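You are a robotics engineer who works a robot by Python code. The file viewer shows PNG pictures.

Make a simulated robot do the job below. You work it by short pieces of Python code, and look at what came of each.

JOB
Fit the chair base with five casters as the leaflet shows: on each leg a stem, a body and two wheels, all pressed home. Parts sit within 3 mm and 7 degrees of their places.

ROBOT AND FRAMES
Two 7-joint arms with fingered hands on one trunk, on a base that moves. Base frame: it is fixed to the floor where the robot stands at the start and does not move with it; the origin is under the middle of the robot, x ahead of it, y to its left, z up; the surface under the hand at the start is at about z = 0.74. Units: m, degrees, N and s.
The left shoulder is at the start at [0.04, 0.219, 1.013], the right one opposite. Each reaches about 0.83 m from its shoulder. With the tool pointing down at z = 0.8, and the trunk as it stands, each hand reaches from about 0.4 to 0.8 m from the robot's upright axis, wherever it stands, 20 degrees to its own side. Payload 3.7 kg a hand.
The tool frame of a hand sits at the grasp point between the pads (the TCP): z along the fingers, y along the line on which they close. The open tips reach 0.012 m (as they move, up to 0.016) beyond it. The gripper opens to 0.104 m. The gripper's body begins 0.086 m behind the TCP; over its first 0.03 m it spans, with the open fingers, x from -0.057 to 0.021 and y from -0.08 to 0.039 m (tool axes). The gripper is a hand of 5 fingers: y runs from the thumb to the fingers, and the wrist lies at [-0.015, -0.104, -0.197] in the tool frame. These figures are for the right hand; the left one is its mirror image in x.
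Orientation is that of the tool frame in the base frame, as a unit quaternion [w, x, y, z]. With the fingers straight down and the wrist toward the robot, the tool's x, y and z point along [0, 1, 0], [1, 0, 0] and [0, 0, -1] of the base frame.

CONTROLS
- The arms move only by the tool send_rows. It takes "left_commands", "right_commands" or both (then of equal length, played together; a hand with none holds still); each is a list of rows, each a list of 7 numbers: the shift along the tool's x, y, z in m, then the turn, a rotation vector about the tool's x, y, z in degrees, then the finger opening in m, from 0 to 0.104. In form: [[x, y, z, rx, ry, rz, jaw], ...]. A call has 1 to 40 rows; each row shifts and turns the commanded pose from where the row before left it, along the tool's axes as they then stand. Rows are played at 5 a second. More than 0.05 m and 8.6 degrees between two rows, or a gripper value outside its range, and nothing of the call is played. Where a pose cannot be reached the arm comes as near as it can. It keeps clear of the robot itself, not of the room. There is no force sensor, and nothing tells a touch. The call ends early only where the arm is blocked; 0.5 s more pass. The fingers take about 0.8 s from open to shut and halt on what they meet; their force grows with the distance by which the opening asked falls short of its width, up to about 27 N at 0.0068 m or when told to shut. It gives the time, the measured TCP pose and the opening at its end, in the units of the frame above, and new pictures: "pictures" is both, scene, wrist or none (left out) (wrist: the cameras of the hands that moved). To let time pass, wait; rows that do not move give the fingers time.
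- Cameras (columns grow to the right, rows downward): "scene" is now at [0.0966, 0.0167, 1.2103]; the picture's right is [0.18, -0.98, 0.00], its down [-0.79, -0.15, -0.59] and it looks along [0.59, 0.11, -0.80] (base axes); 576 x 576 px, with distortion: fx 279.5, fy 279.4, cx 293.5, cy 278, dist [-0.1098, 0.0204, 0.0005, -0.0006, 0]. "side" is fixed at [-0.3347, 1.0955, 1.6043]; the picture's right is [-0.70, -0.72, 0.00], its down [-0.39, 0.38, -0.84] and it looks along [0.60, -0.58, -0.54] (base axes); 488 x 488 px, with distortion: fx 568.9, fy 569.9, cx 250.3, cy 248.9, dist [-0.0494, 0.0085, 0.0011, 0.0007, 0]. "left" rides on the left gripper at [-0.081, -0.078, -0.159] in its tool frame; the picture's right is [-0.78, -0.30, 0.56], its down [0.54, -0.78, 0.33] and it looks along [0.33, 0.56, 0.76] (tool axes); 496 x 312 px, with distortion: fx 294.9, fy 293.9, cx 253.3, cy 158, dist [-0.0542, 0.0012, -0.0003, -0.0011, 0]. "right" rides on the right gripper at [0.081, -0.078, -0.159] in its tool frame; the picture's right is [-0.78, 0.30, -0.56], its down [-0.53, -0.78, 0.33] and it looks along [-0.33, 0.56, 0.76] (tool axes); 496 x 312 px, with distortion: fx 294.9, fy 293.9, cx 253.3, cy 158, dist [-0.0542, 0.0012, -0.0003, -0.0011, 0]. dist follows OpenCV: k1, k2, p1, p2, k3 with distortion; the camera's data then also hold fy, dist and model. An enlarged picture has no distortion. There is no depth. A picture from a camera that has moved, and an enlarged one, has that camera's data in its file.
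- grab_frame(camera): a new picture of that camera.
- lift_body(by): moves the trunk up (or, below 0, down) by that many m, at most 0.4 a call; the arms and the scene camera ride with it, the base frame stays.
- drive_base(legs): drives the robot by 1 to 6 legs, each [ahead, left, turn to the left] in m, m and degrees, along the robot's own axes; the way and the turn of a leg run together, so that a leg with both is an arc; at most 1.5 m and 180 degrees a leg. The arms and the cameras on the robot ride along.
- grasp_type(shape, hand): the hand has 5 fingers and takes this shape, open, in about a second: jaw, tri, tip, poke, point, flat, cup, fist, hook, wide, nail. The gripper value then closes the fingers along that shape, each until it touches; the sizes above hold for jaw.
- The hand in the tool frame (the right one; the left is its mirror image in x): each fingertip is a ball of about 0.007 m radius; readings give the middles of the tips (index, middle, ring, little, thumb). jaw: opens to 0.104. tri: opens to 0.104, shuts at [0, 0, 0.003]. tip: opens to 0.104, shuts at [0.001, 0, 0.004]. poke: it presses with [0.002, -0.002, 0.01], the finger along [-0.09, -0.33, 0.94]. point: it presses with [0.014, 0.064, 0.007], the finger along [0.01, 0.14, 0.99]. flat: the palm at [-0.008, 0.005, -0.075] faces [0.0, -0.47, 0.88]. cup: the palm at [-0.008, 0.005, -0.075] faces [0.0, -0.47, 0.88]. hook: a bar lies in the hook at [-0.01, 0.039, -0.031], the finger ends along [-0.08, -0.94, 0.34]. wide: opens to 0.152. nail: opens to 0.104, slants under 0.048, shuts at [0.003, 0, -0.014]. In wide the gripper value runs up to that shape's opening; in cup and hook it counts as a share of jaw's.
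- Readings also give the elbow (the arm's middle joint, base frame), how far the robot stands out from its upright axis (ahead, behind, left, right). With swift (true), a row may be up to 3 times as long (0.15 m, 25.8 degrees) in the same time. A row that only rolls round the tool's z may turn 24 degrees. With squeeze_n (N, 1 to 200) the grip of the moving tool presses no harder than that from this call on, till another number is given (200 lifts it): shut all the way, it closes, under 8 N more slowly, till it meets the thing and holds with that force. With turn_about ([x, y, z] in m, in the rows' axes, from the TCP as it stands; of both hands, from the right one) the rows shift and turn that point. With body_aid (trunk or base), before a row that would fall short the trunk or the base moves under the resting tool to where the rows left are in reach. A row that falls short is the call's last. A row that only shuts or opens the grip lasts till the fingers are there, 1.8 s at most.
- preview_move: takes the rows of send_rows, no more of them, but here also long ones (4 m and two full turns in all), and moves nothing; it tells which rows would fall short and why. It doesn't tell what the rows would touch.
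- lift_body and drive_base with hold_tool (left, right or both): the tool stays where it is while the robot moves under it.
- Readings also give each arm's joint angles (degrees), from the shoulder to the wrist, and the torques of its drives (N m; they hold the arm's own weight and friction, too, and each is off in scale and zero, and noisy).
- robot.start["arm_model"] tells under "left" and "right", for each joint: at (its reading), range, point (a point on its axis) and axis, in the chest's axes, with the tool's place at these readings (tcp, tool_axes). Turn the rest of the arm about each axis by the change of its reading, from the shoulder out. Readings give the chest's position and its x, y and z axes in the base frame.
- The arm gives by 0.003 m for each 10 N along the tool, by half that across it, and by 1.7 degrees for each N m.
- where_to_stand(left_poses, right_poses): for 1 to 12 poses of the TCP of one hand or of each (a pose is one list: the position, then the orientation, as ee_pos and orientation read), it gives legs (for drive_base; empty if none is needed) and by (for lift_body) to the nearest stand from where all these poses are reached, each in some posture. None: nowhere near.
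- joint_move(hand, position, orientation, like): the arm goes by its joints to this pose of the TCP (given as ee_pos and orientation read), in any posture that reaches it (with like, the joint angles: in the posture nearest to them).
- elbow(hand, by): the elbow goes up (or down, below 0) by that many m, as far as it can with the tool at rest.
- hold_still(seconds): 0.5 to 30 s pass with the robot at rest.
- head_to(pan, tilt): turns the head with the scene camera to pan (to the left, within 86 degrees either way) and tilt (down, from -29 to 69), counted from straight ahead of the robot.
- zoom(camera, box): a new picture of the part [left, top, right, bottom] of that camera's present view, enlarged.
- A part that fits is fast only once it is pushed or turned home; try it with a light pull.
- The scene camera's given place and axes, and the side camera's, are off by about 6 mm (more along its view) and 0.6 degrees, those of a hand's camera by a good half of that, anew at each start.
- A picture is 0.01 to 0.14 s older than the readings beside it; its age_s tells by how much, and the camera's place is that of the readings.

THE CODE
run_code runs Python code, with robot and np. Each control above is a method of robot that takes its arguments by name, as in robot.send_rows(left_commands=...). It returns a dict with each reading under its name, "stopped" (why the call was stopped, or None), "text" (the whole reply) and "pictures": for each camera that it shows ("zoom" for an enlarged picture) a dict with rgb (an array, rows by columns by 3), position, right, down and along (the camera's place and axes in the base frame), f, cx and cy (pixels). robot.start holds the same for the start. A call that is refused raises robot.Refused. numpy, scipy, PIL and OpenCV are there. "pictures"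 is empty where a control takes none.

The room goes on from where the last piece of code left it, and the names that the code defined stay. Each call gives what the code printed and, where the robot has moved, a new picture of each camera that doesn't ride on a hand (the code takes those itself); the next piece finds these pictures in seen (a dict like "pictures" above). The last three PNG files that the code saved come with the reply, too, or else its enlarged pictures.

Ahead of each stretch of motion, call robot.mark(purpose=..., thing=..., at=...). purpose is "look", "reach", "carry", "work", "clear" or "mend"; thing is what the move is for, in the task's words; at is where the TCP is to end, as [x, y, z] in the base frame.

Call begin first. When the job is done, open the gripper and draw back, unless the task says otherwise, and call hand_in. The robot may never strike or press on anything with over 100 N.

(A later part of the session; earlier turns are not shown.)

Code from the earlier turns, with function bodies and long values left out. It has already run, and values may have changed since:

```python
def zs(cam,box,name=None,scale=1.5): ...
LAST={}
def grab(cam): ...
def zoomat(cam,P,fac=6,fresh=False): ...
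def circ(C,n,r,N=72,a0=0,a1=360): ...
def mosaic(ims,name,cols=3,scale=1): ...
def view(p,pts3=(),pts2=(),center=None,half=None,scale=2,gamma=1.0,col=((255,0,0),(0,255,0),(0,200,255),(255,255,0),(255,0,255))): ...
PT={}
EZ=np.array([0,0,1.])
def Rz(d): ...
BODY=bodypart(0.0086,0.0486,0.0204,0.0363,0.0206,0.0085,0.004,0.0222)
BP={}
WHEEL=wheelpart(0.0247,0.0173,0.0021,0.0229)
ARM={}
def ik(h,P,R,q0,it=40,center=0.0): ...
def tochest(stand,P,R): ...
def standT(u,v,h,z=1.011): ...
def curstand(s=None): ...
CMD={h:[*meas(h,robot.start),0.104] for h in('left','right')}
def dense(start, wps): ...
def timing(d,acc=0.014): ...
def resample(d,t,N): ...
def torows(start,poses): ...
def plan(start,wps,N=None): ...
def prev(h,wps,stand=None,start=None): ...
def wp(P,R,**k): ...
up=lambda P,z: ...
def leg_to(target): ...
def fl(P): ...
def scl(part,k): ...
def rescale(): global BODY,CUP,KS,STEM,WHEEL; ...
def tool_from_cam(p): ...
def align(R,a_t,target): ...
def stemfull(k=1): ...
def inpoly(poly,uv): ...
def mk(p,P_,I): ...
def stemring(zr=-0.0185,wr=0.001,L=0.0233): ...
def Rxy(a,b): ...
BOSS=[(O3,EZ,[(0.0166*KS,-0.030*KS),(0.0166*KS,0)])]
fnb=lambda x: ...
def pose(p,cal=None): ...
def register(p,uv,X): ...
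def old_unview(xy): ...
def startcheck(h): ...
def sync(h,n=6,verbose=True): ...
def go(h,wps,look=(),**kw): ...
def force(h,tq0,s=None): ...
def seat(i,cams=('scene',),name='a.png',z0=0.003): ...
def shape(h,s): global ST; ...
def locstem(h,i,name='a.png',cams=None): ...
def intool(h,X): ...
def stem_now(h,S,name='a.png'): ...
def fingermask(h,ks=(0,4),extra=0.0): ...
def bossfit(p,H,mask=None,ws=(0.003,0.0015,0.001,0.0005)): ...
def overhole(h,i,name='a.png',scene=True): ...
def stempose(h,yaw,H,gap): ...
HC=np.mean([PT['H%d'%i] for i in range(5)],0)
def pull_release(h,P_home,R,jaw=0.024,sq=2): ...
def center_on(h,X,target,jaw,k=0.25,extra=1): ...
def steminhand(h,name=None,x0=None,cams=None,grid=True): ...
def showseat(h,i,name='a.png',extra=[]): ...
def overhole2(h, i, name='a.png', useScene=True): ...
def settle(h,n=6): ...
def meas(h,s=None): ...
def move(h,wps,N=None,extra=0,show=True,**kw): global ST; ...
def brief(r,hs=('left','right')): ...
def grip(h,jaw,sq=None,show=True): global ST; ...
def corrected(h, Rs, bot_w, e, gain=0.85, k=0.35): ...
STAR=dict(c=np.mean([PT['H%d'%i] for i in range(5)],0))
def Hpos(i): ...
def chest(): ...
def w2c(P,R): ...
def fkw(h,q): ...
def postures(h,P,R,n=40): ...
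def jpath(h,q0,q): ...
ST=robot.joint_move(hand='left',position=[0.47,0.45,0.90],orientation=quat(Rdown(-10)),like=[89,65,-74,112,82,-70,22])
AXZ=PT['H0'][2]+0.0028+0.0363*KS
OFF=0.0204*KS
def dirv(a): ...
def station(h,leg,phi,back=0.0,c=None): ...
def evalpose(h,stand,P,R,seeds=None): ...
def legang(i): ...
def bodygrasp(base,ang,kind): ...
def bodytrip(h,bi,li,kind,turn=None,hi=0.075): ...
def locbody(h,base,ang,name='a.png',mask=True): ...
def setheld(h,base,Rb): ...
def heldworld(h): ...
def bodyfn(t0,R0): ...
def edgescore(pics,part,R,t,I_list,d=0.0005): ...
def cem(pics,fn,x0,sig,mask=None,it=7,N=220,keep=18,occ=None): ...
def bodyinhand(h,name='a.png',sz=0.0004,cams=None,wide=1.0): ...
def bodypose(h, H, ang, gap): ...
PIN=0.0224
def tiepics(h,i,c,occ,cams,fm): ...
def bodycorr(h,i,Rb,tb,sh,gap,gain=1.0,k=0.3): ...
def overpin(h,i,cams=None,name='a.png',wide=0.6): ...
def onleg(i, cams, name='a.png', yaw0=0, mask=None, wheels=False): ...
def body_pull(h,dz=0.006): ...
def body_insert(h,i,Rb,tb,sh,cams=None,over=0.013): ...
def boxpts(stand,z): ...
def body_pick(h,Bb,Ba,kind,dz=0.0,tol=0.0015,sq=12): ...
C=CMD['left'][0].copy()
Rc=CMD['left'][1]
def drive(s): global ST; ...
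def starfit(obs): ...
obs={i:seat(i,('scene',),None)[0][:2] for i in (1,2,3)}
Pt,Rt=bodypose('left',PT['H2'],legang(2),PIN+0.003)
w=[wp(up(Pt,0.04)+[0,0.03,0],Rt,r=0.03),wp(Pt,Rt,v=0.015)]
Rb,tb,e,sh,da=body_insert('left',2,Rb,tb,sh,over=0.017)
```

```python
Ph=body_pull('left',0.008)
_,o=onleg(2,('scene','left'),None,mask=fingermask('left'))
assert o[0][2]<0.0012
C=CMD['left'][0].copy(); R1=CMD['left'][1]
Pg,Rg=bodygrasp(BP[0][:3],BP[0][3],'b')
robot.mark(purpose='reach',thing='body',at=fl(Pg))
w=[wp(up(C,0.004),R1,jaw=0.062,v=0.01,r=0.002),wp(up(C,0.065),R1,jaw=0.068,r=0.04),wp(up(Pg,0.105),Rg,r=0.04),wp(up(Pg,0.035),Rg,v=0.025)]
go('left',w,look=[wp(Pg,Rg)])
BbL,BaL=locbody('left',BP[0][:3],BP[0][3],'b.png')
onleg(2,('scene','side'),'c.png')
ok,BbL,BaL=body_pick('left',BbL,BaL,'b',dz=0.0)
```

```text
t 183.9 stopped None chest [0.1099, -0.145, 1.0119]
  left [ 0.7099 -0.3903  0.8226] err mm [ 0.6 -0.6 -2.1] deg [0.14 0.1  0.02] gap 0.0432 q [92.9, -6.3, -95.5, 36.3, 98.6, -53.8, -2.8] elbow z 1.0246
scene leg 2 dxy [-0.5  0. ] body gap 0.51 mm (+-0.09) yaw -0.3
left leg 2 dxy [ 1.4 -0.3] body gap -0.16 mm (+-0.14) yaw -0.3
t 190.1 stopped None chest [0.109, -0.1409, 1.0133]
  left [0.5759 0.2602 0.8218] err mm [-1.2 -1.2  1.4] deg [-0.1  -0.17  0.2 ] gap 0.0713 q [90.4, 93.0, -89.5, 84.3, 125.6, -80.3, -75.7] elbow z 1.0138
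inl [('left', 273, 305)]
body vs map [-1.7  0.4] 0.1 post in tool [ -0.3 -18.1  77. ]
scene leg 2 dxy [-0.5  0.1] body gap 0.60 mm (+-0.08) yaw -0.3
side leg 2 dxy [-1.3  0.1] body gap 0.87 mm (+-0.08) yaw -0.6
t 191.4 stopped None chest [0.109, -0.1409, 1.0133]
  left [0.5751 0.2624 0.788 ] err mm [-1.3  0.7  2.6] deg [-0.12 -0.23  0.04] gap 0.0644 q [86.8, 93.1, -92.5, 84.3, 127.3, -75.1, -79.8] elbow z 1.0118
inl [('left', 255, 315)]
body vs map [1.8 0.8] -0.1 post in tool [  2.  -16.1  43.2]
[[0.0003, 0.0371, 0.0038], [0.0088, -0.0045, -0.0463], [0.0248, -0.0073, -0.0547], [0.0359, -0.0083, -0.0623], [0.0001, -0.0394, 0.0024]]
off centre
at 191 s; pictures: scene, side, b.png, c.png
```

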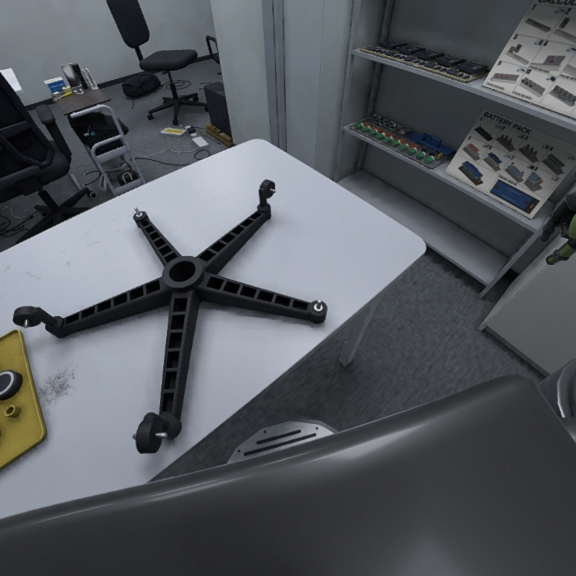

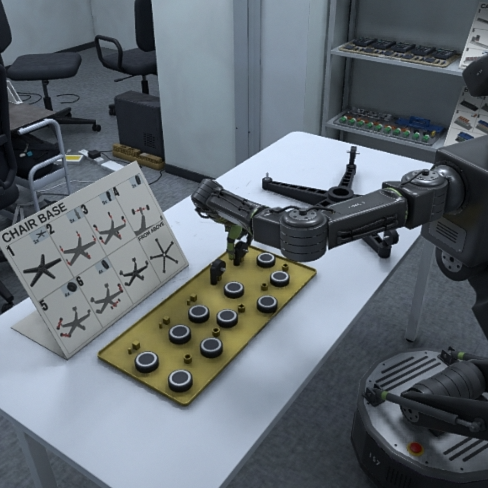

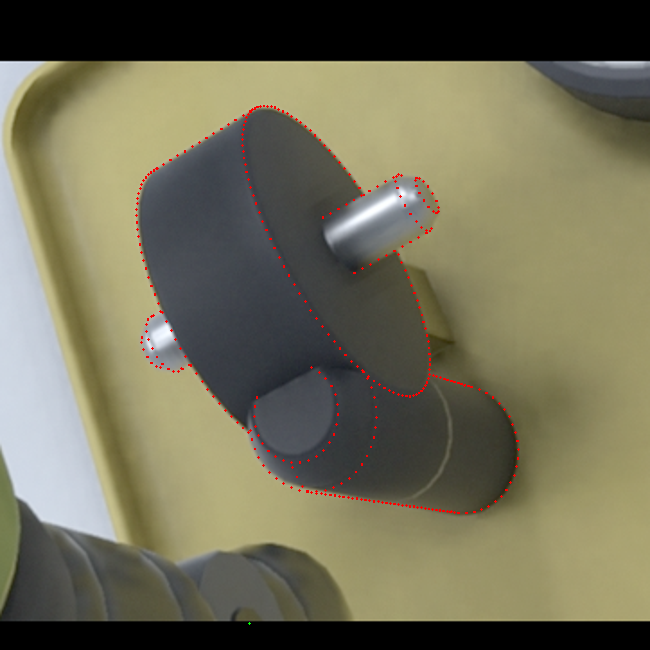

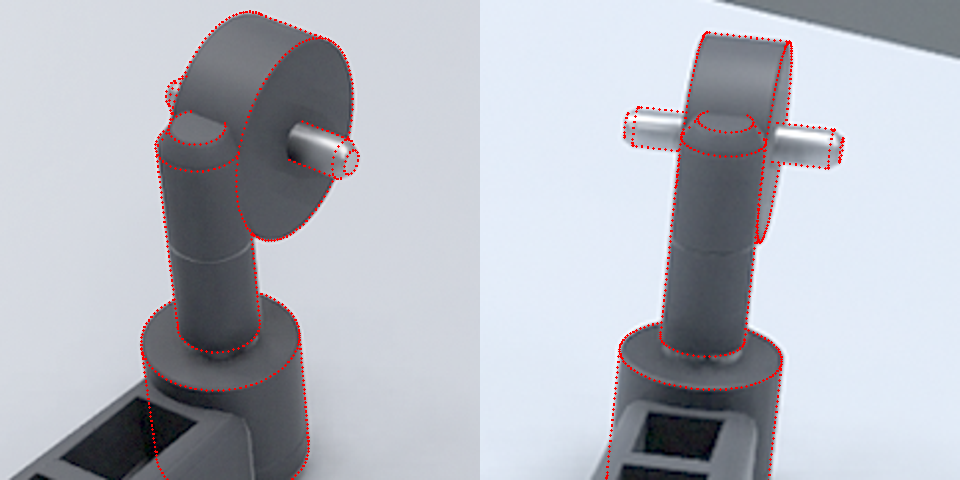

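```python
Rc=CMD['left'][1]
go('left',[wp(CMD['left'][0]+Rc@[0.0017,0,0],Rc,jaw=0.058)])
BbL,BaL=locbody('left',BbL,BaL,None)
if abs(intool('left',BbL)[0])<0.0016:
    grip('left',0,12); setheld('left',BbL,Rz(BaL)); bodyinhand('left','b.png',wide=0.8)
    C=CMD['left'][0].copy()
    Pt,Rt=bodypose('left',PT['H1'],legang(1),PIN+0.003)
    robot.mark(purpose='carry',thing='body',at=fl(Pt))
    w=[wp(up(C,0.018),Rc,v=0.012,r=0.004),wp(up(C,0.115),Rc,r=0.04),wp(up(Pt,0.05),Rt,r=0.03),wp(Pt,Rt,v=0.015)]
    go('left',w,look=[wp(up(Pt,-0.045),Rt)]); print(ST['left_fingertips'])
    Rb,tb,e,sh,da=overpin('left',1,wide=0.8)
```

```text
t 192.1 stopped None chest [0.1091, -0.1409, 1.0133]
  left [0.5768 0.2622 0.7873] err mm [-1.3  0.2  1.9] deg [-0.08 -0.18  0.21] gap 0.0583 q [86.7, 92.8, -92.5, 83.8, 127.4, -75.2, -79.9] elbow z 1.0134
inl [('left', 258, 312)]
body vs map [-0.7 -0.2] 0.3 post in tool [ -0.3 -16.5  42.5]
t 193.4 stopped None chest [0.109, -0.141, 1.0133]
  left [0.5766 0.2618 0.7874] err mm [-1.5 -0.2  2. ] deg [-0.12 -0.21  0.21] gap 0.043 q [86.7, 92.8, -92.5, 83.9, 127.4, -75.1, -79.9] elbow z 1.0134
[[-0.0012, 0.0277, 0.004], [0.0092, -0.0038, -0.0529], [0.0248, -0.0071, -0.0611], [0.0344, -0.0083, -0.0672], [0.0007, -0.0307, 0.0031]]
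inl [('left', 232, 268)]
change mm [ 0.   1.2 -0.3] deg [-0.4  0.1 -1.3] | post in tool [  0.4 -17.9  42.9] axis [0.002 0.006 1.   ] ang -78.9
t 197.9 stopped None chest [0.1102, -0.1441, 1.0116]
  left [ 0.8438 -0.0908  0.8472] err mm [ 0.2 -2.8  1.6] deg [ 0.06 -0.06 -0.19] gap 0.0428 q [94.9, 22.1, -94.2, 52.6, 62.9, -72.0, 62.0] elbow z 1.0372
[[-0.0012, 0.0277, 0.004], [0.0092, -0.0034, -0.0586], [0.0248, -0.0037, -0.065], [0.0372, -0.0055, -0.0709], [0.0015, -0.0305, 0.0027]]
inl [('left', 241, 275)]
change mm [-0.7  0.8 -0. ] deg [ 0.3 -0.  -1.8] | post in tool [  1.9 -18.3  43. ] axis [-0.001 -0.007  1.   ] ang 10.1
inl [('left', 142, 145)]
left tie [-0.   1.3  0. ]
inl [('scene', 190, 202)]
scene tie [0.1 0.3 0. ]
inl [('left', 213, 273), ('scene', 168, 242)]
socket - collar mm [-0.1  0.5 26. ] axis [-0.005  0.001  1.   ] yaw off -2.3
at 198 s; pictures: scene, side, b.png, a.png
```

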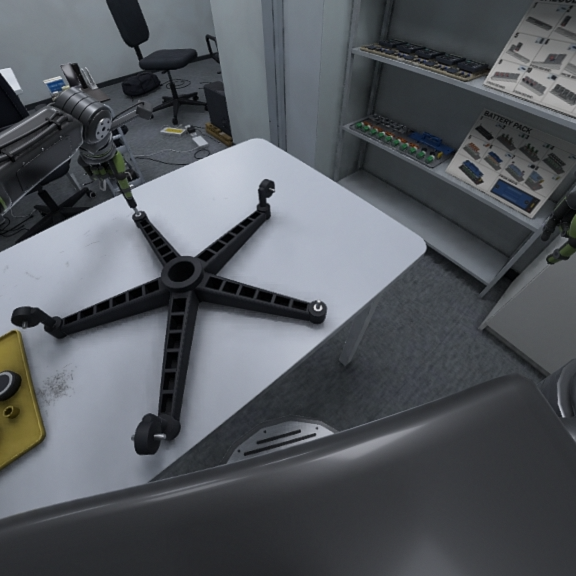

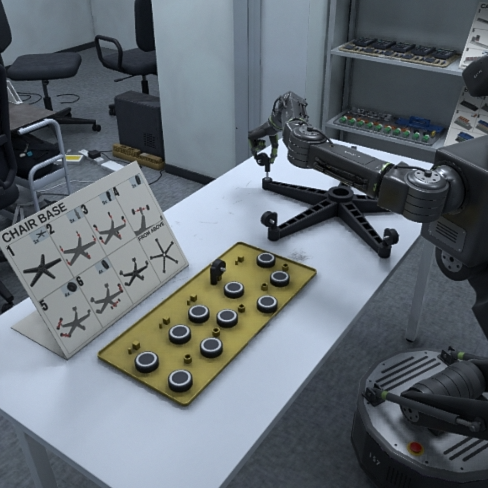

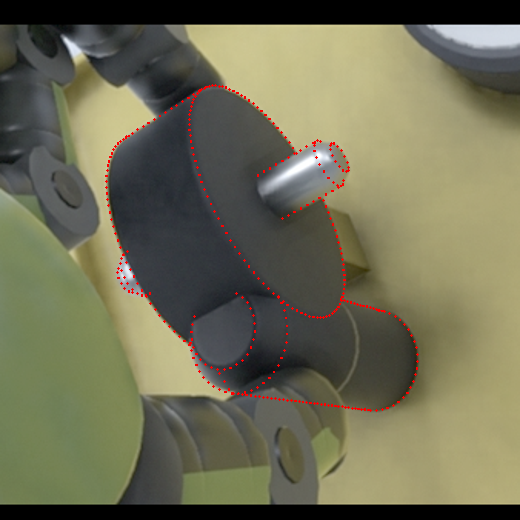

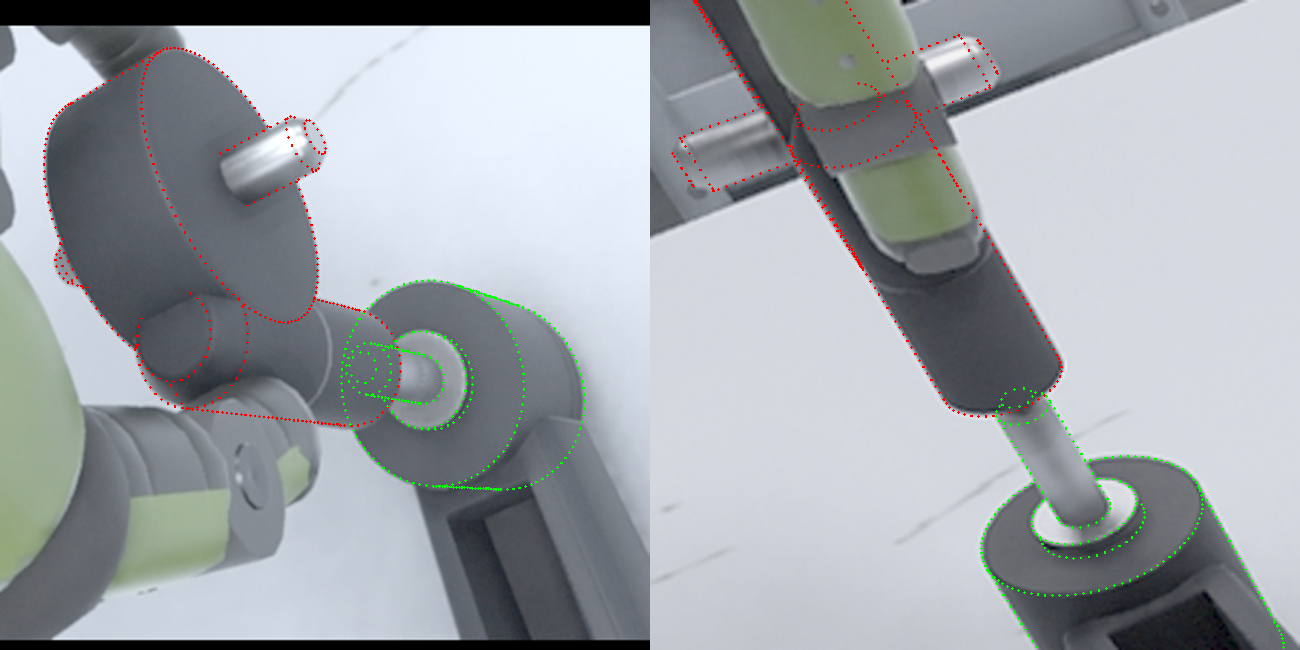

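```python
Rb,tb,e,sh,da=body_insert('left',1,Rb,tb,sh,over=0.02)
onleg(1,('side','scene'),'b.png',mask=fingermask('left'))
```

```text
t 199.6 stopped None chest [0.1105, -0.144, 1.0116]
  left [ 0.8451 -0.0889  0.833 ] err mm [ 1.2 -0.7  1.1] deg [ 0.43  0.14 -0.12] gap 0.043 q [93.7, 20.9, -94.4, 51.3, 61.8, -72.6, 64.2] elbow z 1.0317
inl [('left', 249, 273)]
change mm [ 0.  -0.8  0.4] deg [ 2.2 -0.6  1.2] | post in tool [  2.4 -17.2  43.8] axis [-0.007 -0.045  0.999] ang 13.3
inl [('left', 116, 118)]
left tie [-0.9 -0.1  0. ]
inl [('scene', 167, 173)]
scene tie [0.4 0.4 0. ]
inl [('left', 218, 277), ('scene', 194, 245)]
socket - collar mm [ 0.4  0.5 12.7] axis [-0.006 -0.042  0.999] yaw off 1.4
t 201.6 stopped None chest [0.1062, -0.1442, 1.0119]
  left [ 0.8444 -0.089   0.8168] err mm [ 0.6 -1.6 17.6] deg [-0.4  -0.51 -0.12] gap 0.0417 q [91.5, 21.5, -93.8, 51.4, 60.5, -70.0, 64.3] elbow z 1.0184
F [  1.5101  -0.2548 -24.644 ] [[-0.0012, 0.0277, 0.004], [0.0092, -0.0034, -0.0586], [0.0248, -0.0037, -0.065], [0.0372, -0.0055, -0.0709], [0.0008, -0.0302, 0.0025]]
inl [('left', 234, 275)]
change mm [1.5 1.5 0.2] deg [-2.2  1.8 -0.1] | post in tool [  2.1 -17.   42.4] axis [0.013 0.012 1.   ] ang 12.4
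inl [('left', 81, 88)]
left tie [0.2 1.1 0. ]
inl [('scene', 103, 112)]
scene tie [0.4 0.4 0. ]
inl [('left', 217, 239), ('scene', 85, 129)]
socket - collar mm [ 0.9 -0.3 -1.7] axis [0.023 0.033 0.999] yaw off -0.4
side leg 1 dxy [-0.6  0.1] body gap 0.52 mm (+-0.10) yaw 0.4
scene leg 1 dxy [-0.7 -0.6] body gap 0.74 mm (+-0.10) yaw 0.7
at 202 s; pictures: scene, side, a.png, b.png
```

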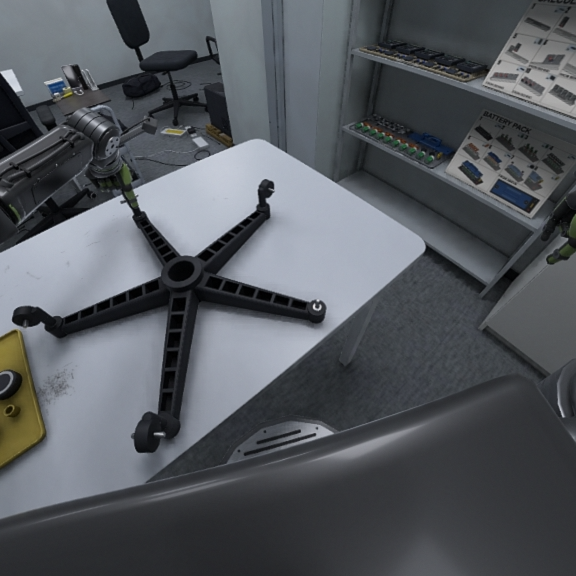

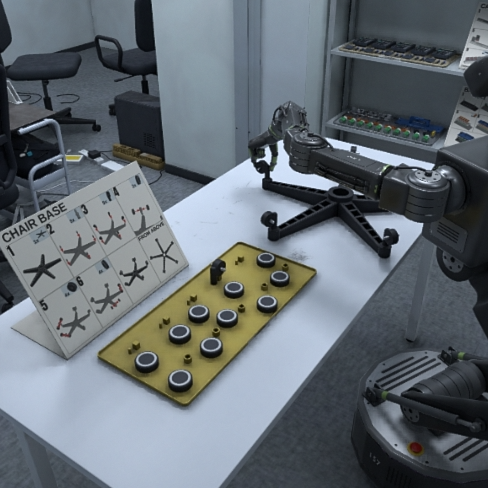

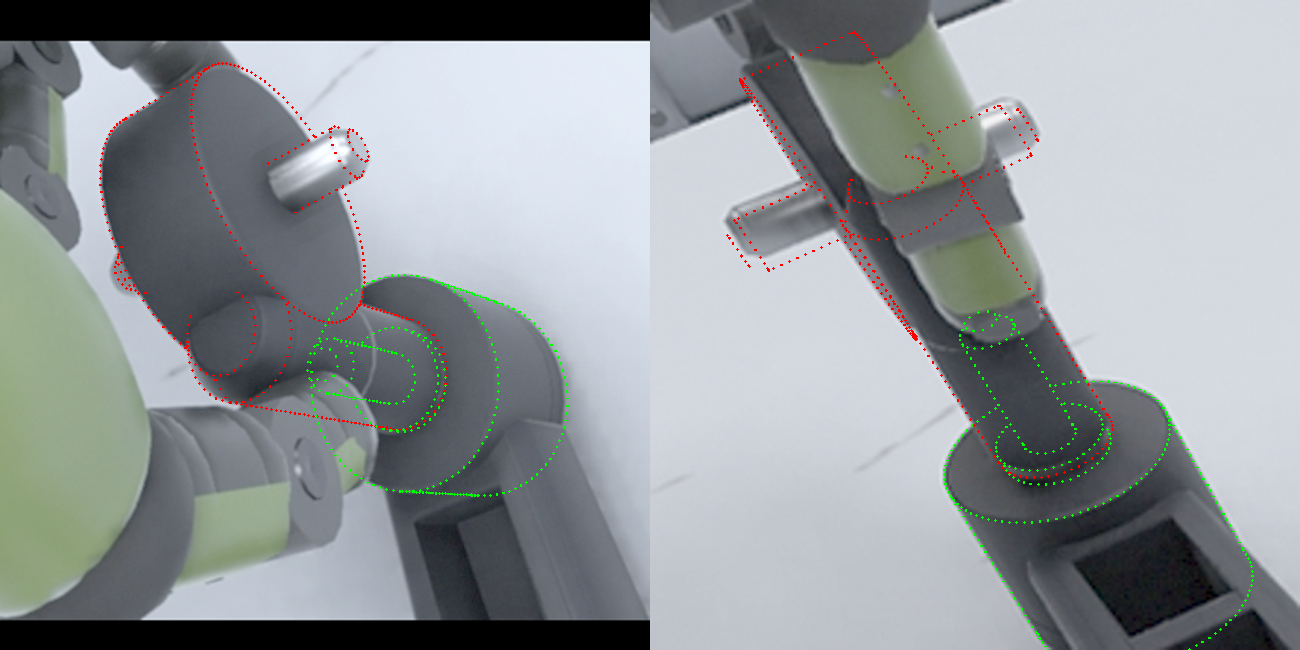

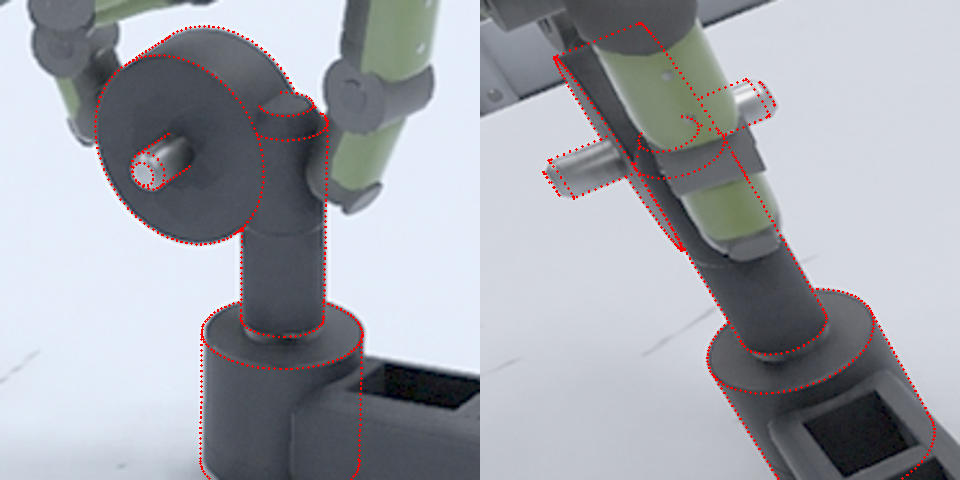

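```python
Ph=body_pull('left',0.008)
_,o=onleg(1,('side',),None,mask=fingermask('left'))
cH=up(STAR['c'],0.02)
pics=[zoomat('scene',cH,6),zoomat('side',cH,6)]
mosaic([view(p,[circ(up(STAR['c'],0.03),EZ,0.038,60)],scale=1.3,gamma=0.5) for p in pics],'a.png')
```

```text
t 202.9 stopped None chest [0.1112, -0.1437, 1.0112]
  left [ 0.8449 -0.0898  0.8233] err mm [ 1.1 -2.4 -1.5] deg [ 0.1   0.37 -0.05] gap 0.0423 q [92.3, 21.7, -93.2, 52.0, 60.8, -71.9, 63.7] elbow z 1.0236
side leg 1 dxy [-0.6 -0.4] body gap -0.00 mm (+-0.10) yaw -0.3
at 203 s; pictures: scene, side, a.png
```

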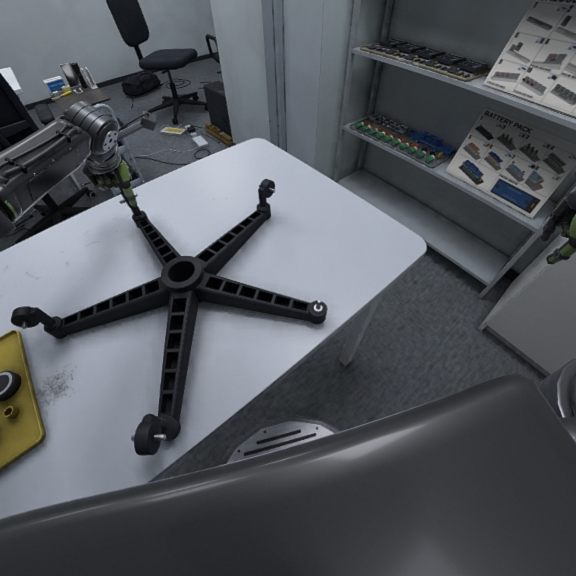

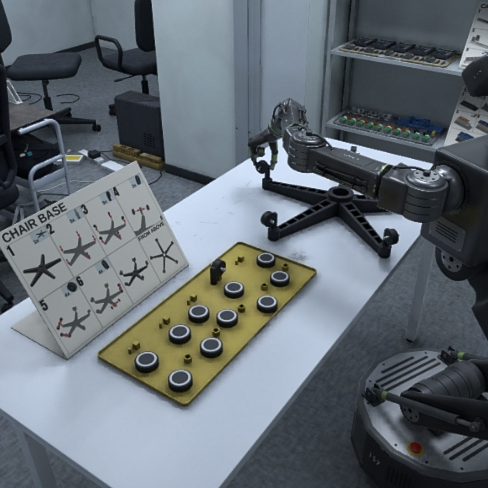

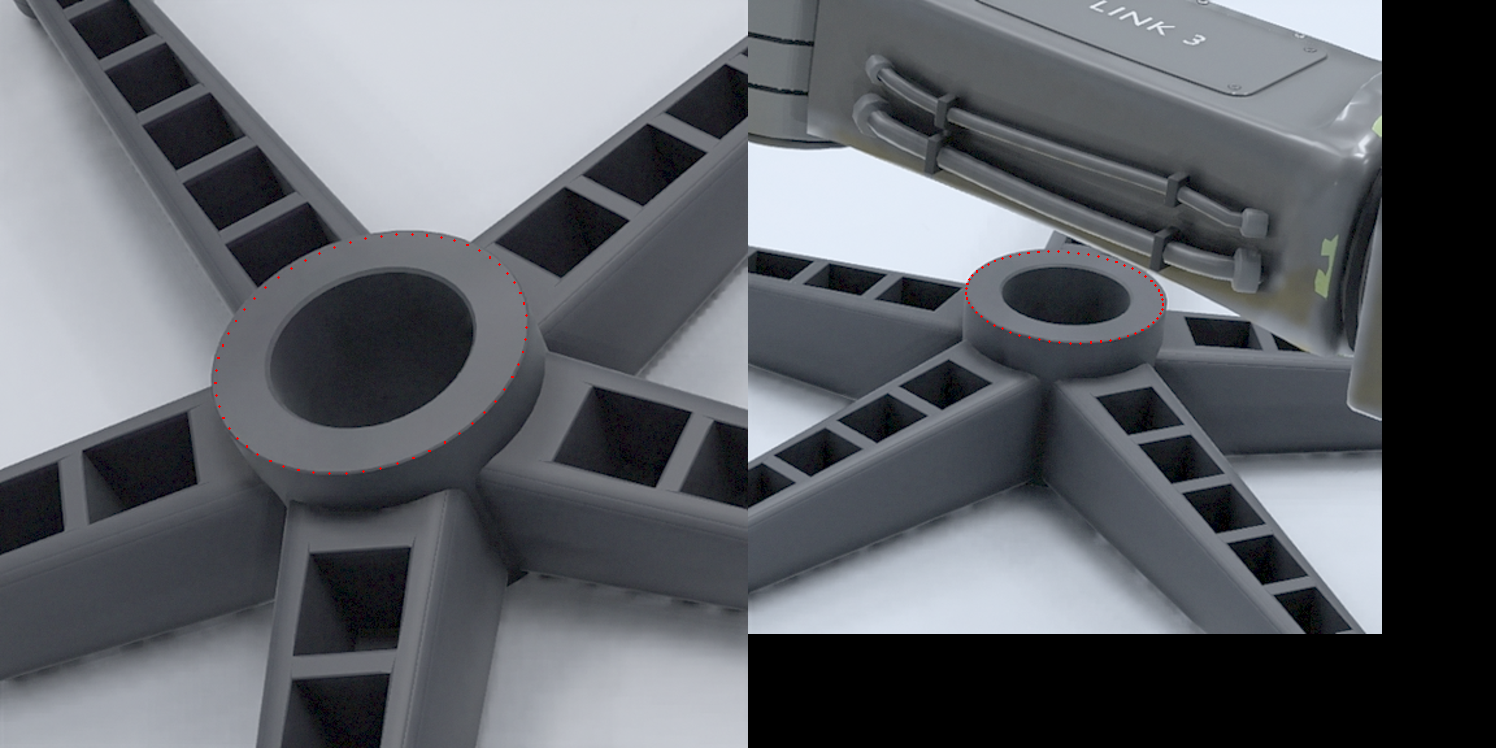

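```python
import inspect,time
print(BODY); print(WHEEL); print(BOSS); print(OFF,AXZ)
for h in ARM: print(h,ARM[h]['rng'].tolist())
mosaic([grab('scene'),grab('side'),grab('left'),grab('right')],'a.png',cols=2)
```

```text
[(array([0., 0., 0.]), array([0., 0., 1.]), [(np.float64(0.008651858652108664), np.float64(0.0)), (np.float64(0.008651858652108664), np.float64(0.04486894138186586)), (np.float64(0.005633768424628897), np.float64(0.04889306168517221))]), (array([0.0205, 0.    , 0.0365]), array([0., 1., 0.]), [(np.float64(0.02072421956202773), np.float64(-0.008551255644526004)), (np.float64(0.02072421956202773), np.float64(0.008551255644526004))]), (array([0.0205, 0.    , 0.0365]), array([0., 1., 0.]), [(np.float64(0.0025150751895664718), np.float64(-0.022333867683350273)), (np.float64(0.004024120303306355), np.float64(-0.020321807531697097)), (np.float64(0.004024120303306355), np.float64(0.020321807531697097)), (np.float64(0.0025150751895664718), np.float64(0.022333867683350273))])]
[(array([0., 0., 0.]), array([0., 0., 1.]), [(np.float64(0.02384291279709015), np.float64(-0.017404320311799986)), (np.float64(0.02484894287291674), np.float64(-0.016398290235973396)), (np.float64(0.02484894287291674), np.float64(-0.002112663159235836)), (np.float64(0.02303808873642888), np.float64(0.0))])]
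[(array([0., 0., 0.]), array([0., 0., 1.]), [(np.float64(0.016761920299407283), np.float64(-0.030292627047121594)), (np.float64(0.016761920299407283), 0)])]
0.020523013546862413 0.813811392384014
left [[-66.0, 170.0], [-23.0, 147.0], [-147.0, 147.0], [2.0, 144.0], [-164.0, 164.0], [-115.0, 115.0], [-172.0, 172.0]]
right [[-66.0, 170.0], [-23.0, 147.0], [-147.0, 147.0], [2.0, 144.0], [-164.0, 164.0], [-115.0, 115.0], [-172.0, 172.0]]
at 203 s; pictures: a.png
```

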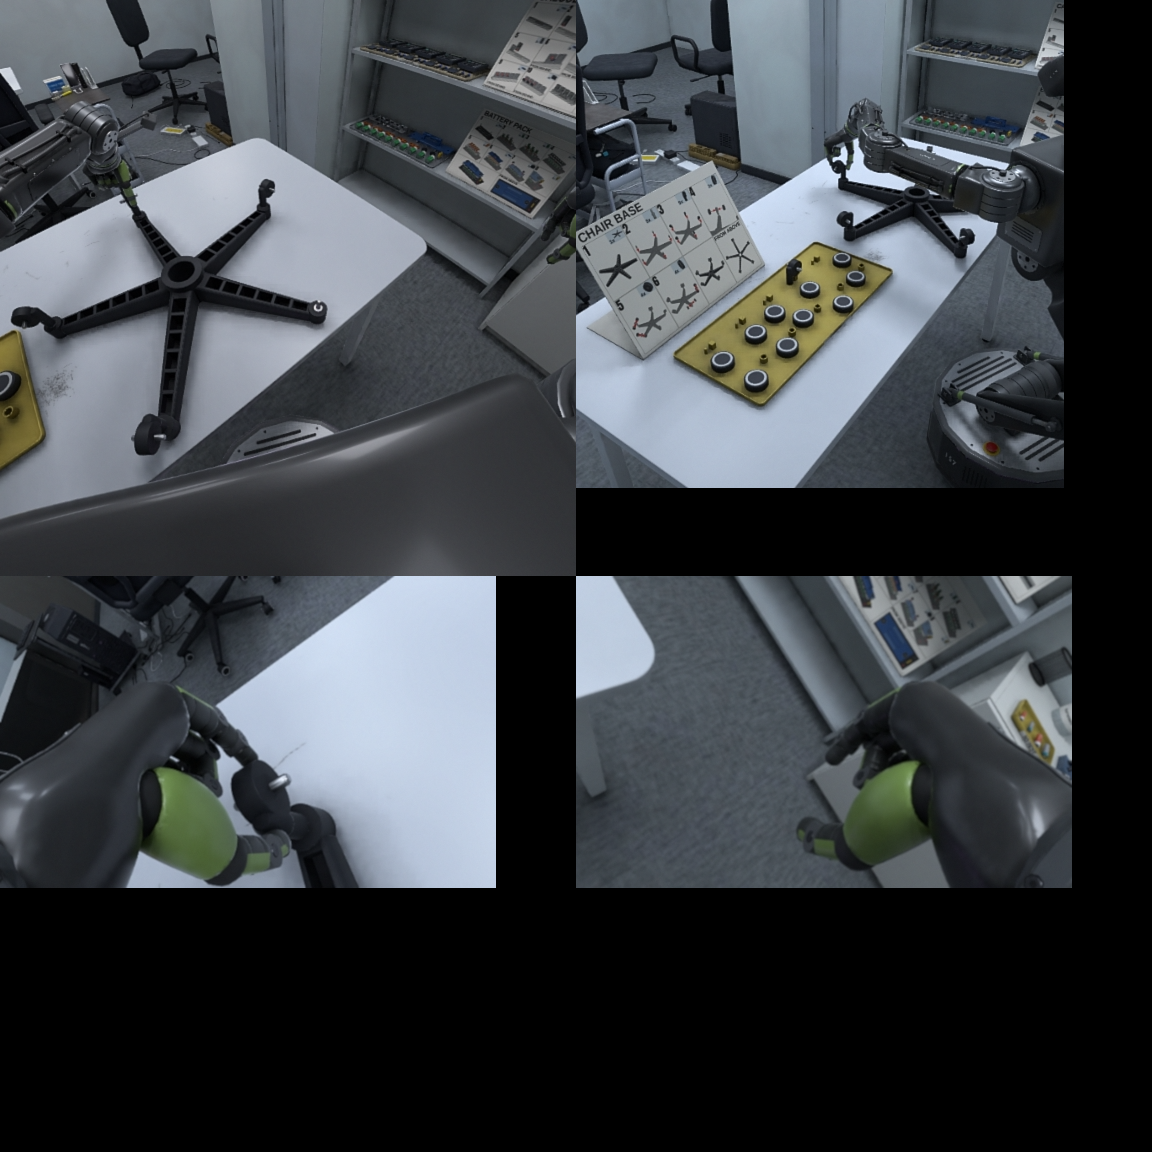

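```python
P0,R0,_=CMD['left']
for kind in 'abc':
    Pg,Rg,Pp,Rp,y0,d=bodytrip('left',1,3,kind)
    print(kind,y0,d)
    for nm,(P,R) in (('pick',(Pg,Rg)),('place',(Pp,Rp))):
        sc,q,ez=evalpose('left',curstand(),P,R); print('  ',nm,round(sc,1),None if q is None else np.round(q),round(ez,3))
    w=[wp(up(P0,0.075),R0,jaw=0.062),wp(up(Pg,0.08),Rg),wp(Pg,Rg)]
    print('  ',prev('left',w)[:400])
    w+= [wp(up(Pg,0.08),Rg),wp(up(Pp,0.06),Rp),wp(up(Pp,-0.015),Rp)]
    print('  ',prev('left',w)[:500])
z=zs('side',[0,150,200,360],'a.png',2)
```

```text
a 12.151316793592486 -54.056771804024834
   pick 30.4 [ 51. 117. -74. 107.  83. -33.  29.] 1.095
   place 23.6 [ 92.   1. -90. 119.  55. -89.  91.] 1.026
   21 rows: every row is in reach
   42 rows: left hand would fall short: row 26, 27, 28, 29, 30, 31, 32 (row 26: joint 4 at its end (1 is at the shoulder); short by 0.031 m and 2.0 degrees; another posture of the arm reaches the last pose; with body_aid the robot looks for a place from which the rows are in reach)
b -77.84868320640751 -54.056771804024834
   pick 29.4 [ 55.  94. -66.  65. 134. -86. -98.] 1.022
   place 28.7 [ 77.   6. -76.  97.  97. -72. -31.] 0.948
   21 rows: every row is in reach
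   41 rows: every row is in reach
c 102.15131679359249 -54.056771804024834
   pick 9.2 [   5.   91.  -12.  102.   60. -106.  125.] 1.017
   place -12.9 [ 101.  -23.  -96.   85.   93. -115.  167.] 1.062
   21 rows: every row is in reach
   41 rows: left hand would fall short: row 25, 26, 27, 28, 29, 30, 31, 32, 33, 34, 35, 36, 37, 38, 39, 40 (row 25: the arm would meet the robot's body; short by 0.021 m and 2.0 degrees; no clear posture reaches the last pose from here; it does with the base -0.071 m ahead and -0.071 to the left; it does with the tool turned by [-11.0, 10.0, 0.0] degrees about the base axes; with body_aid the robot looks for a place from which the rows are in reach)
at 203 s; pictures: scene, side, a.png
```

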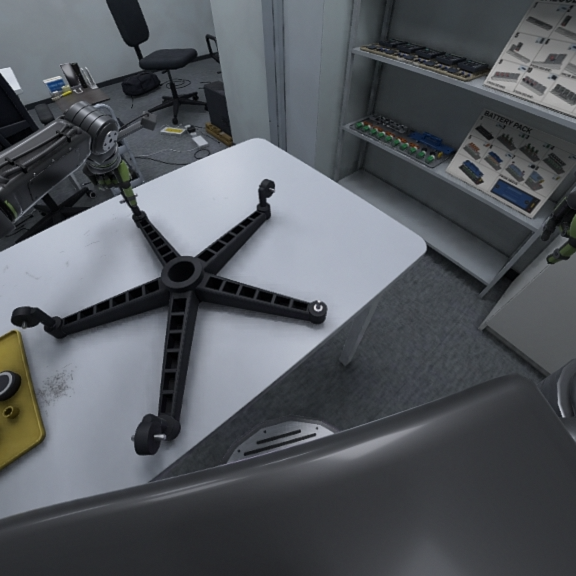

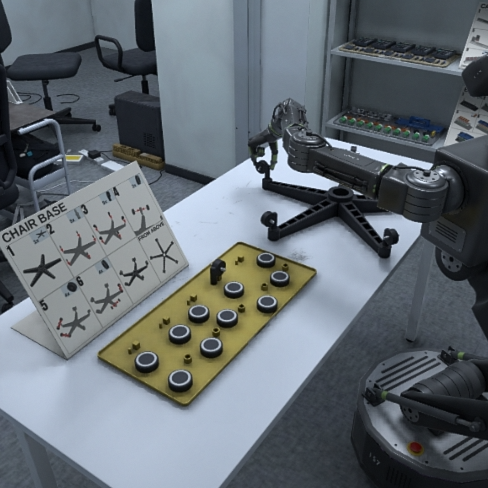

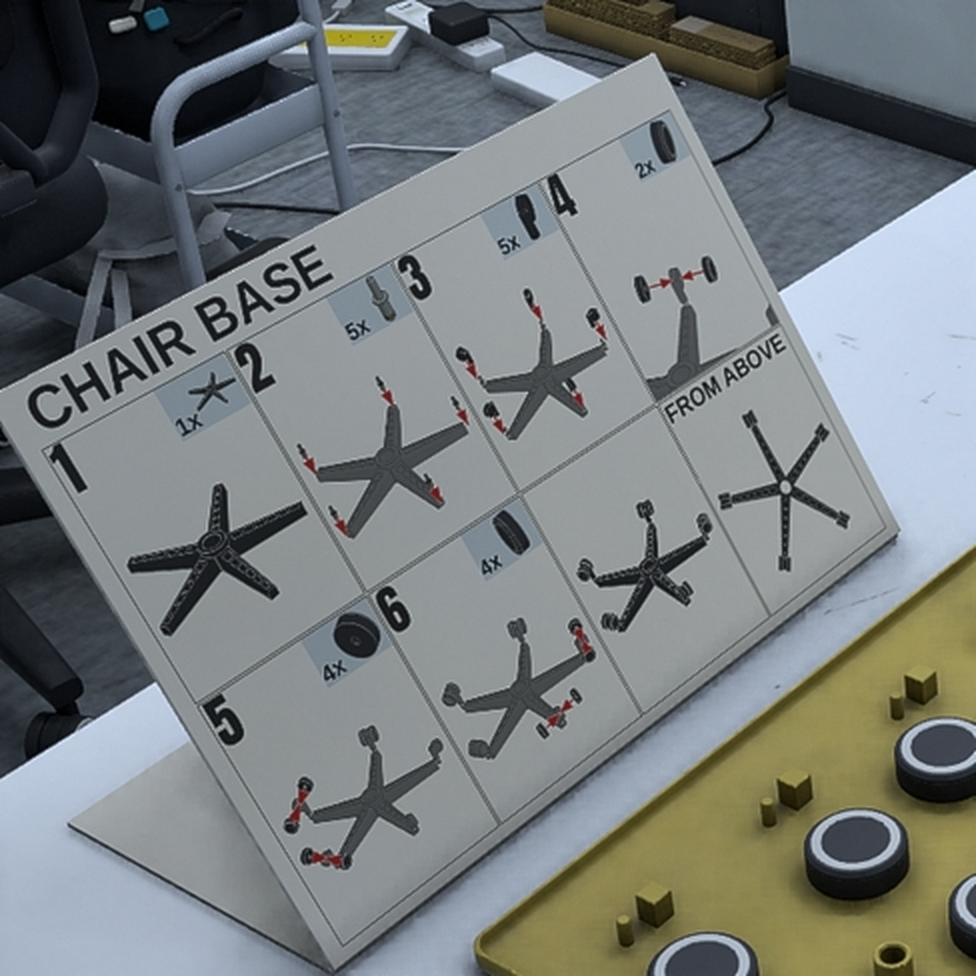

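```python
Pg,Rg,Pp,Rp,y0,d=bodytrip('left',1,3,'b')
P0,R0,_=CMD['left']
def prevfull(h,wps,start=None):
    start=start or CMD[h]
    d=dense(start,wps); t=timing(d); N=min(int(np.ceil(t[-1])),40)
    rows=torows(start,resample(d,t,N)); return robot.preview_move(**{h+'_commands':rows})
w=[wp(up(P0,0.004),R0,jaw=0.062,r=0.002),wp(up(P0,0.07),R0,r=0.04),wp(up(Pg,0.085),Rg,jaw=0.064,r=0.04),wp(up(Pg,0.04),Rg)]
r=prevfull('left',w); print(r['text'])
w2=w+[wp(Pg,Rg),wp(up(Pg,0.11),Rg),wp(up(Pp,0.075),Rp),wp(up(Pp,-0.015),Rp)]
r=prevfull('left',w2); print(r['text'])
q=np.array(ST['left_joint angles'])
for P,R,j in plan(CMD['left'],w2)[::2]:
    Pc,Rc=tochest(curstand(),P,R); q,e=ik('left',Pc,Rc,q); p,_,pts=fkw('left',q); print(np.round(P,3),np.round(q),'elbow',np.round(pts[3],3),round(e,4))
```

```text
every row is in reach
left fingertips at the last pose, as now bent (base frame): [[0.562, 0.332, 0.821], [0.564, 0.364, 0.882], [0.579, 0.369, 0.889], [0.59, 0.374, 0.895], [0.549, 0.391, 0.823]]
every row is in reach
left fingertips at the last pose, as now bent (base frame): [[0.364, -0.373, 0.799], [0.392, -0.356, 0.86], [0.405, -0.365, 0.867], [0.415, -0.371, 0.873], [0.404, -0.329, 0.801]]
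[ 0.844 -0.087  0.826] [ 93.  23. -93.  53.  61. -72.  64.] elbow [0.516 0.089 1.025] 0.0
[ 0.844 -0.087  0.828] [ 93.  23. -93.  53.  61. -72.  64.] elbow [0.516 0.089 1.026] 0.0
[ 0.844 -0.087  0.861] [ 96.  22. -92.  52.  62. -75.  62.] elbow [0.515 0.087 1.042] 0.0
[ 0.814 -0.041  0.892] [ 99.  36. -90.  69.  66. -75.  54.] elbow [0.498 0.162 1.053] 0.0
[0.771 0.025 0.889] [ 98.  53. -88.  85.  72. -69.  39.] elbow [0.454 0.247 1.042] 0.0
[0.728 0.092 0.885] [ 97.  68. -86.  92.  83. -65.  17.] elbow [0.399 0.306 1.031] 0.0
[0.686 0.158 0.881] [ 95.  80. -84.  93.  98. -65. -11.] elbow [0.345 0.341 1.022] 0.0
[0.643 0.225 0.878] [ 94.  88. -83.  88. 112. -72. -38.] elbow [0.303 0.359 1.018] 0.0
[0.6   0.291 0.874] [ 94.  92. -83.  78. 121. -84. -63.] elbow [0.281 0.366 1.016] 0.0
[0.558 0.356 0.864] [ 93.  93. -83.  65. 123. -99. -86.] elbow [0.276 0.367 1.016] 0.0
[0.556 0.359 0.803] [ 88.  94. -91.  65. 128. -90. -94.] elbow [0.272 0.368 1.013] 0.0
[0.555 0.356 0.881] [  95.   93.  -81.   65.  122. -102.  -85.] elbow [0.278 0.366 1.017] 0.0
[0.538 0.284 0.895] [ 95.  96. -80.  83. 125. -98. -75.] elbow [0.259 0.371 1.015] 0.0
[0.519 0.207 0.895] [ 95.  97. -80.  99. 127. -92. -68.] elbow [0.257 0.371 1.015] 0.0
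[0.501 0.13  0.894] [ 96.  93. -80. 111. 128. -86. -60.] elbow [0.275 0.367 1.017] 0.0
[0.482 0.053 0.894] [ 96.  86. -80. 120. 127. -80. -51.] elbow [0.315 0.354 1.021] 0.0
[ 0.464 -0.024  0.894] [ 96.  74. -80. 125. 125. -74. -42.] elbow [0.373 0.325 1.028] 0.0
[ 0.445 -0.101  0.894] [ 97.  59. -81. 125. 121. -69. -34.] elbow [0.435 0.271 1.037] 0.0
[ 0.427 -0.178  0.893] [ 97.  43. -82. 121. 118. -65. -29.] elbow [0.484 0.198 1.047] 0.0
[ 0.408 -0.255  0.893] [ 98.  27. -83. 112. 117. -63. -27.] elbow [0.51  0.113 1.054] 0.0
[ 0.39  -0.332  0.892] [ 97.  11. -84. 100. 117. -64. -31.] elbow [0.513 0.027 1.055] 0.0
[ 0.384 -0.353  0.83 ] [ 92.   7. -89.  97. 111. -59. -34.] elbow [0.513 0.004 1.022] 0.0
[ 0.384 -0.353  0.803] [ 89.   7. -91.  97. 109. -57. -35.] elbow [0.513 0.004 1.007] 0.0
at 203 s; pictures: scene, side
```

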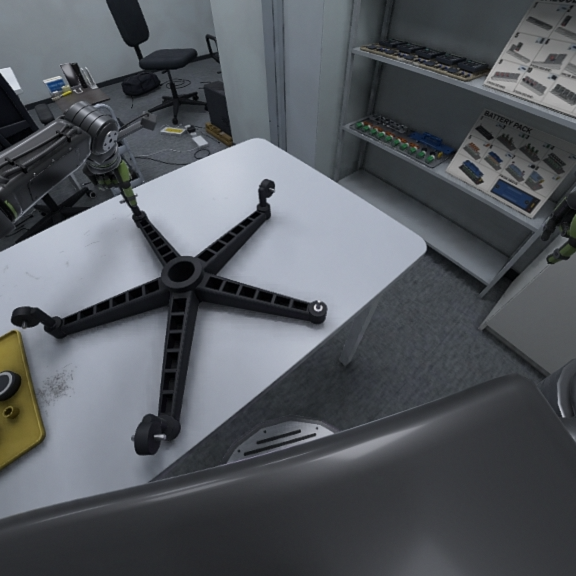

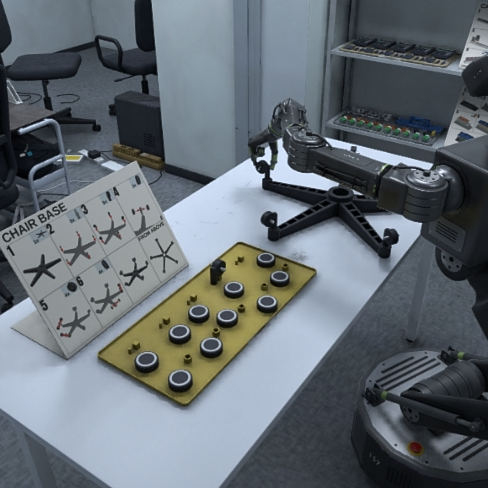

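```python
robot.mark(purpose='clear',thing='body',at=fl(up(P0,0.07)))
go('left',[wp(up(P0,0.004),R0,jaw=0.062)],look=w[1:],show=False)
robot.mark(purpose='reach',thing='body',at=fl(up(Pg,0.04)))
go('left',w[1:],look=[wp(Pg,Rg)])
Bb,Ba=locbody('left',BP[1][:3],BP[1][3],'a.png')
```

```text
t 210.0 stopped None chest [0.1085, -0.1417, 1.0147]
  left [0.5556 0.3598 0.8275] err mm [-0.4  0.7  2.2] deg [-0.13 -0.13 -0.14] gap 0.0649 q [84.2, 93.9, -82.9, 65.7, 126.9, -92.7, -91.3] elbow z 1.0176
inl [('left', 265, 306)]
body vs map [-0.6  0.8] 0.2 post in tool [ -0.3 -16.5  82.8]
at 210 s; pictures: scene, side, a.png
```

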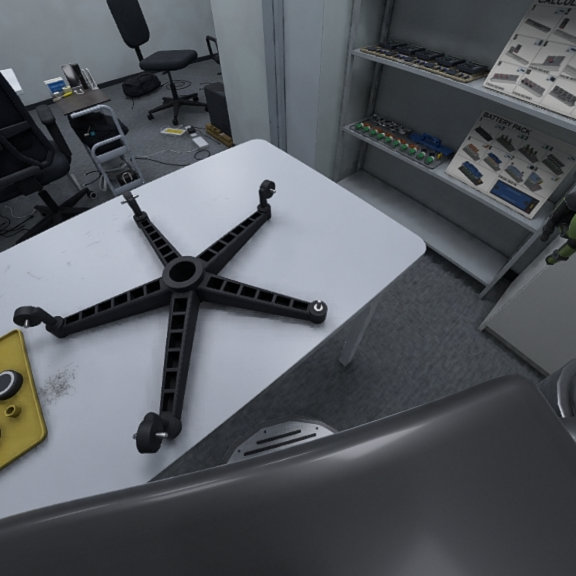

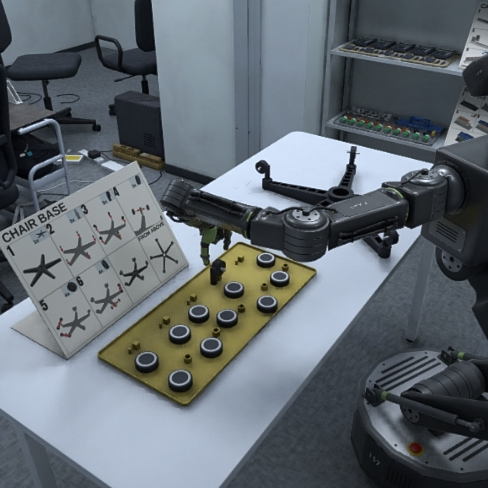

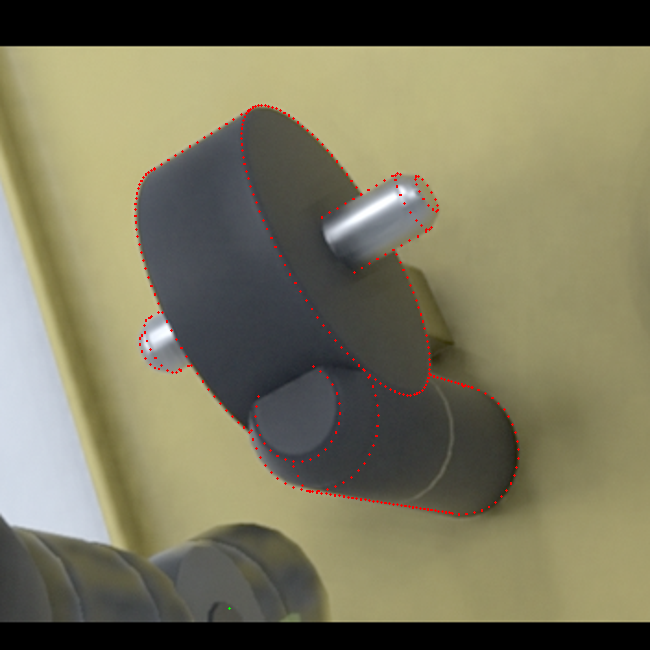

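```python
ok,Bb,Ba=body_pick('left',Bb,Ba,'b',dz=-0.0015)
print(ok)
```

```text
t 211.2 stopped None chest [0.1085, -0.1416, 1.0147]
  left [0.5547 0.3577 0.7863] err mm [-1.4 -0.7  2.6] deg [-0.26 -0.03 -0.37] gap 0.0649 q [79.9, 93.7, -87.5, 66.1, 130.9, -86.1, -96.0] elbow z 1.0154
inl [('left', 275, 310)]
body vs map [-0.5 -0.2] -0.1 post in tool [  0.7 -18.3  41.6]
[[-0.0002, 0.0397, 0.0037], [0.0088, -0.0044, -0.0469], [0.0254, -0.0071, -0.0561], [0.0369, -0.008, -0.0606], [0.0003, -0.0395, 0.0028]]
t 212.9 stopped None chest [0.1085, -0.1416, 1.0147]
  left [0.5546 0.3578 0.7863] err mm [-1.4 -0.6  2.6] deg [-0.24 -0.04 -0.35] gap 0.0427 q [79.9, 93.8, -87.5, 66.1, 130.8, -86.1, -96.0] elbow z 1.0154
[[-0.0001, 0.0285, 0.0038], [0.0094, -0.0042, -0.0529], [0.0248, -0.0079, -0.0612], [0.0361, -0.0075, -0.0669], [0.0007, -0.0307, 0.0032]]
inl [('left', 228, 263)]
change mm [0.4 0.3 0.1] deg [ 0.7  0.2 -0.8] | post in tool [  1.3 -18.8  41.3] axis [ 0.004 -0.012  1.   ] ang -78.5
True
at 213 s; pictures: scene, side, a.png
```

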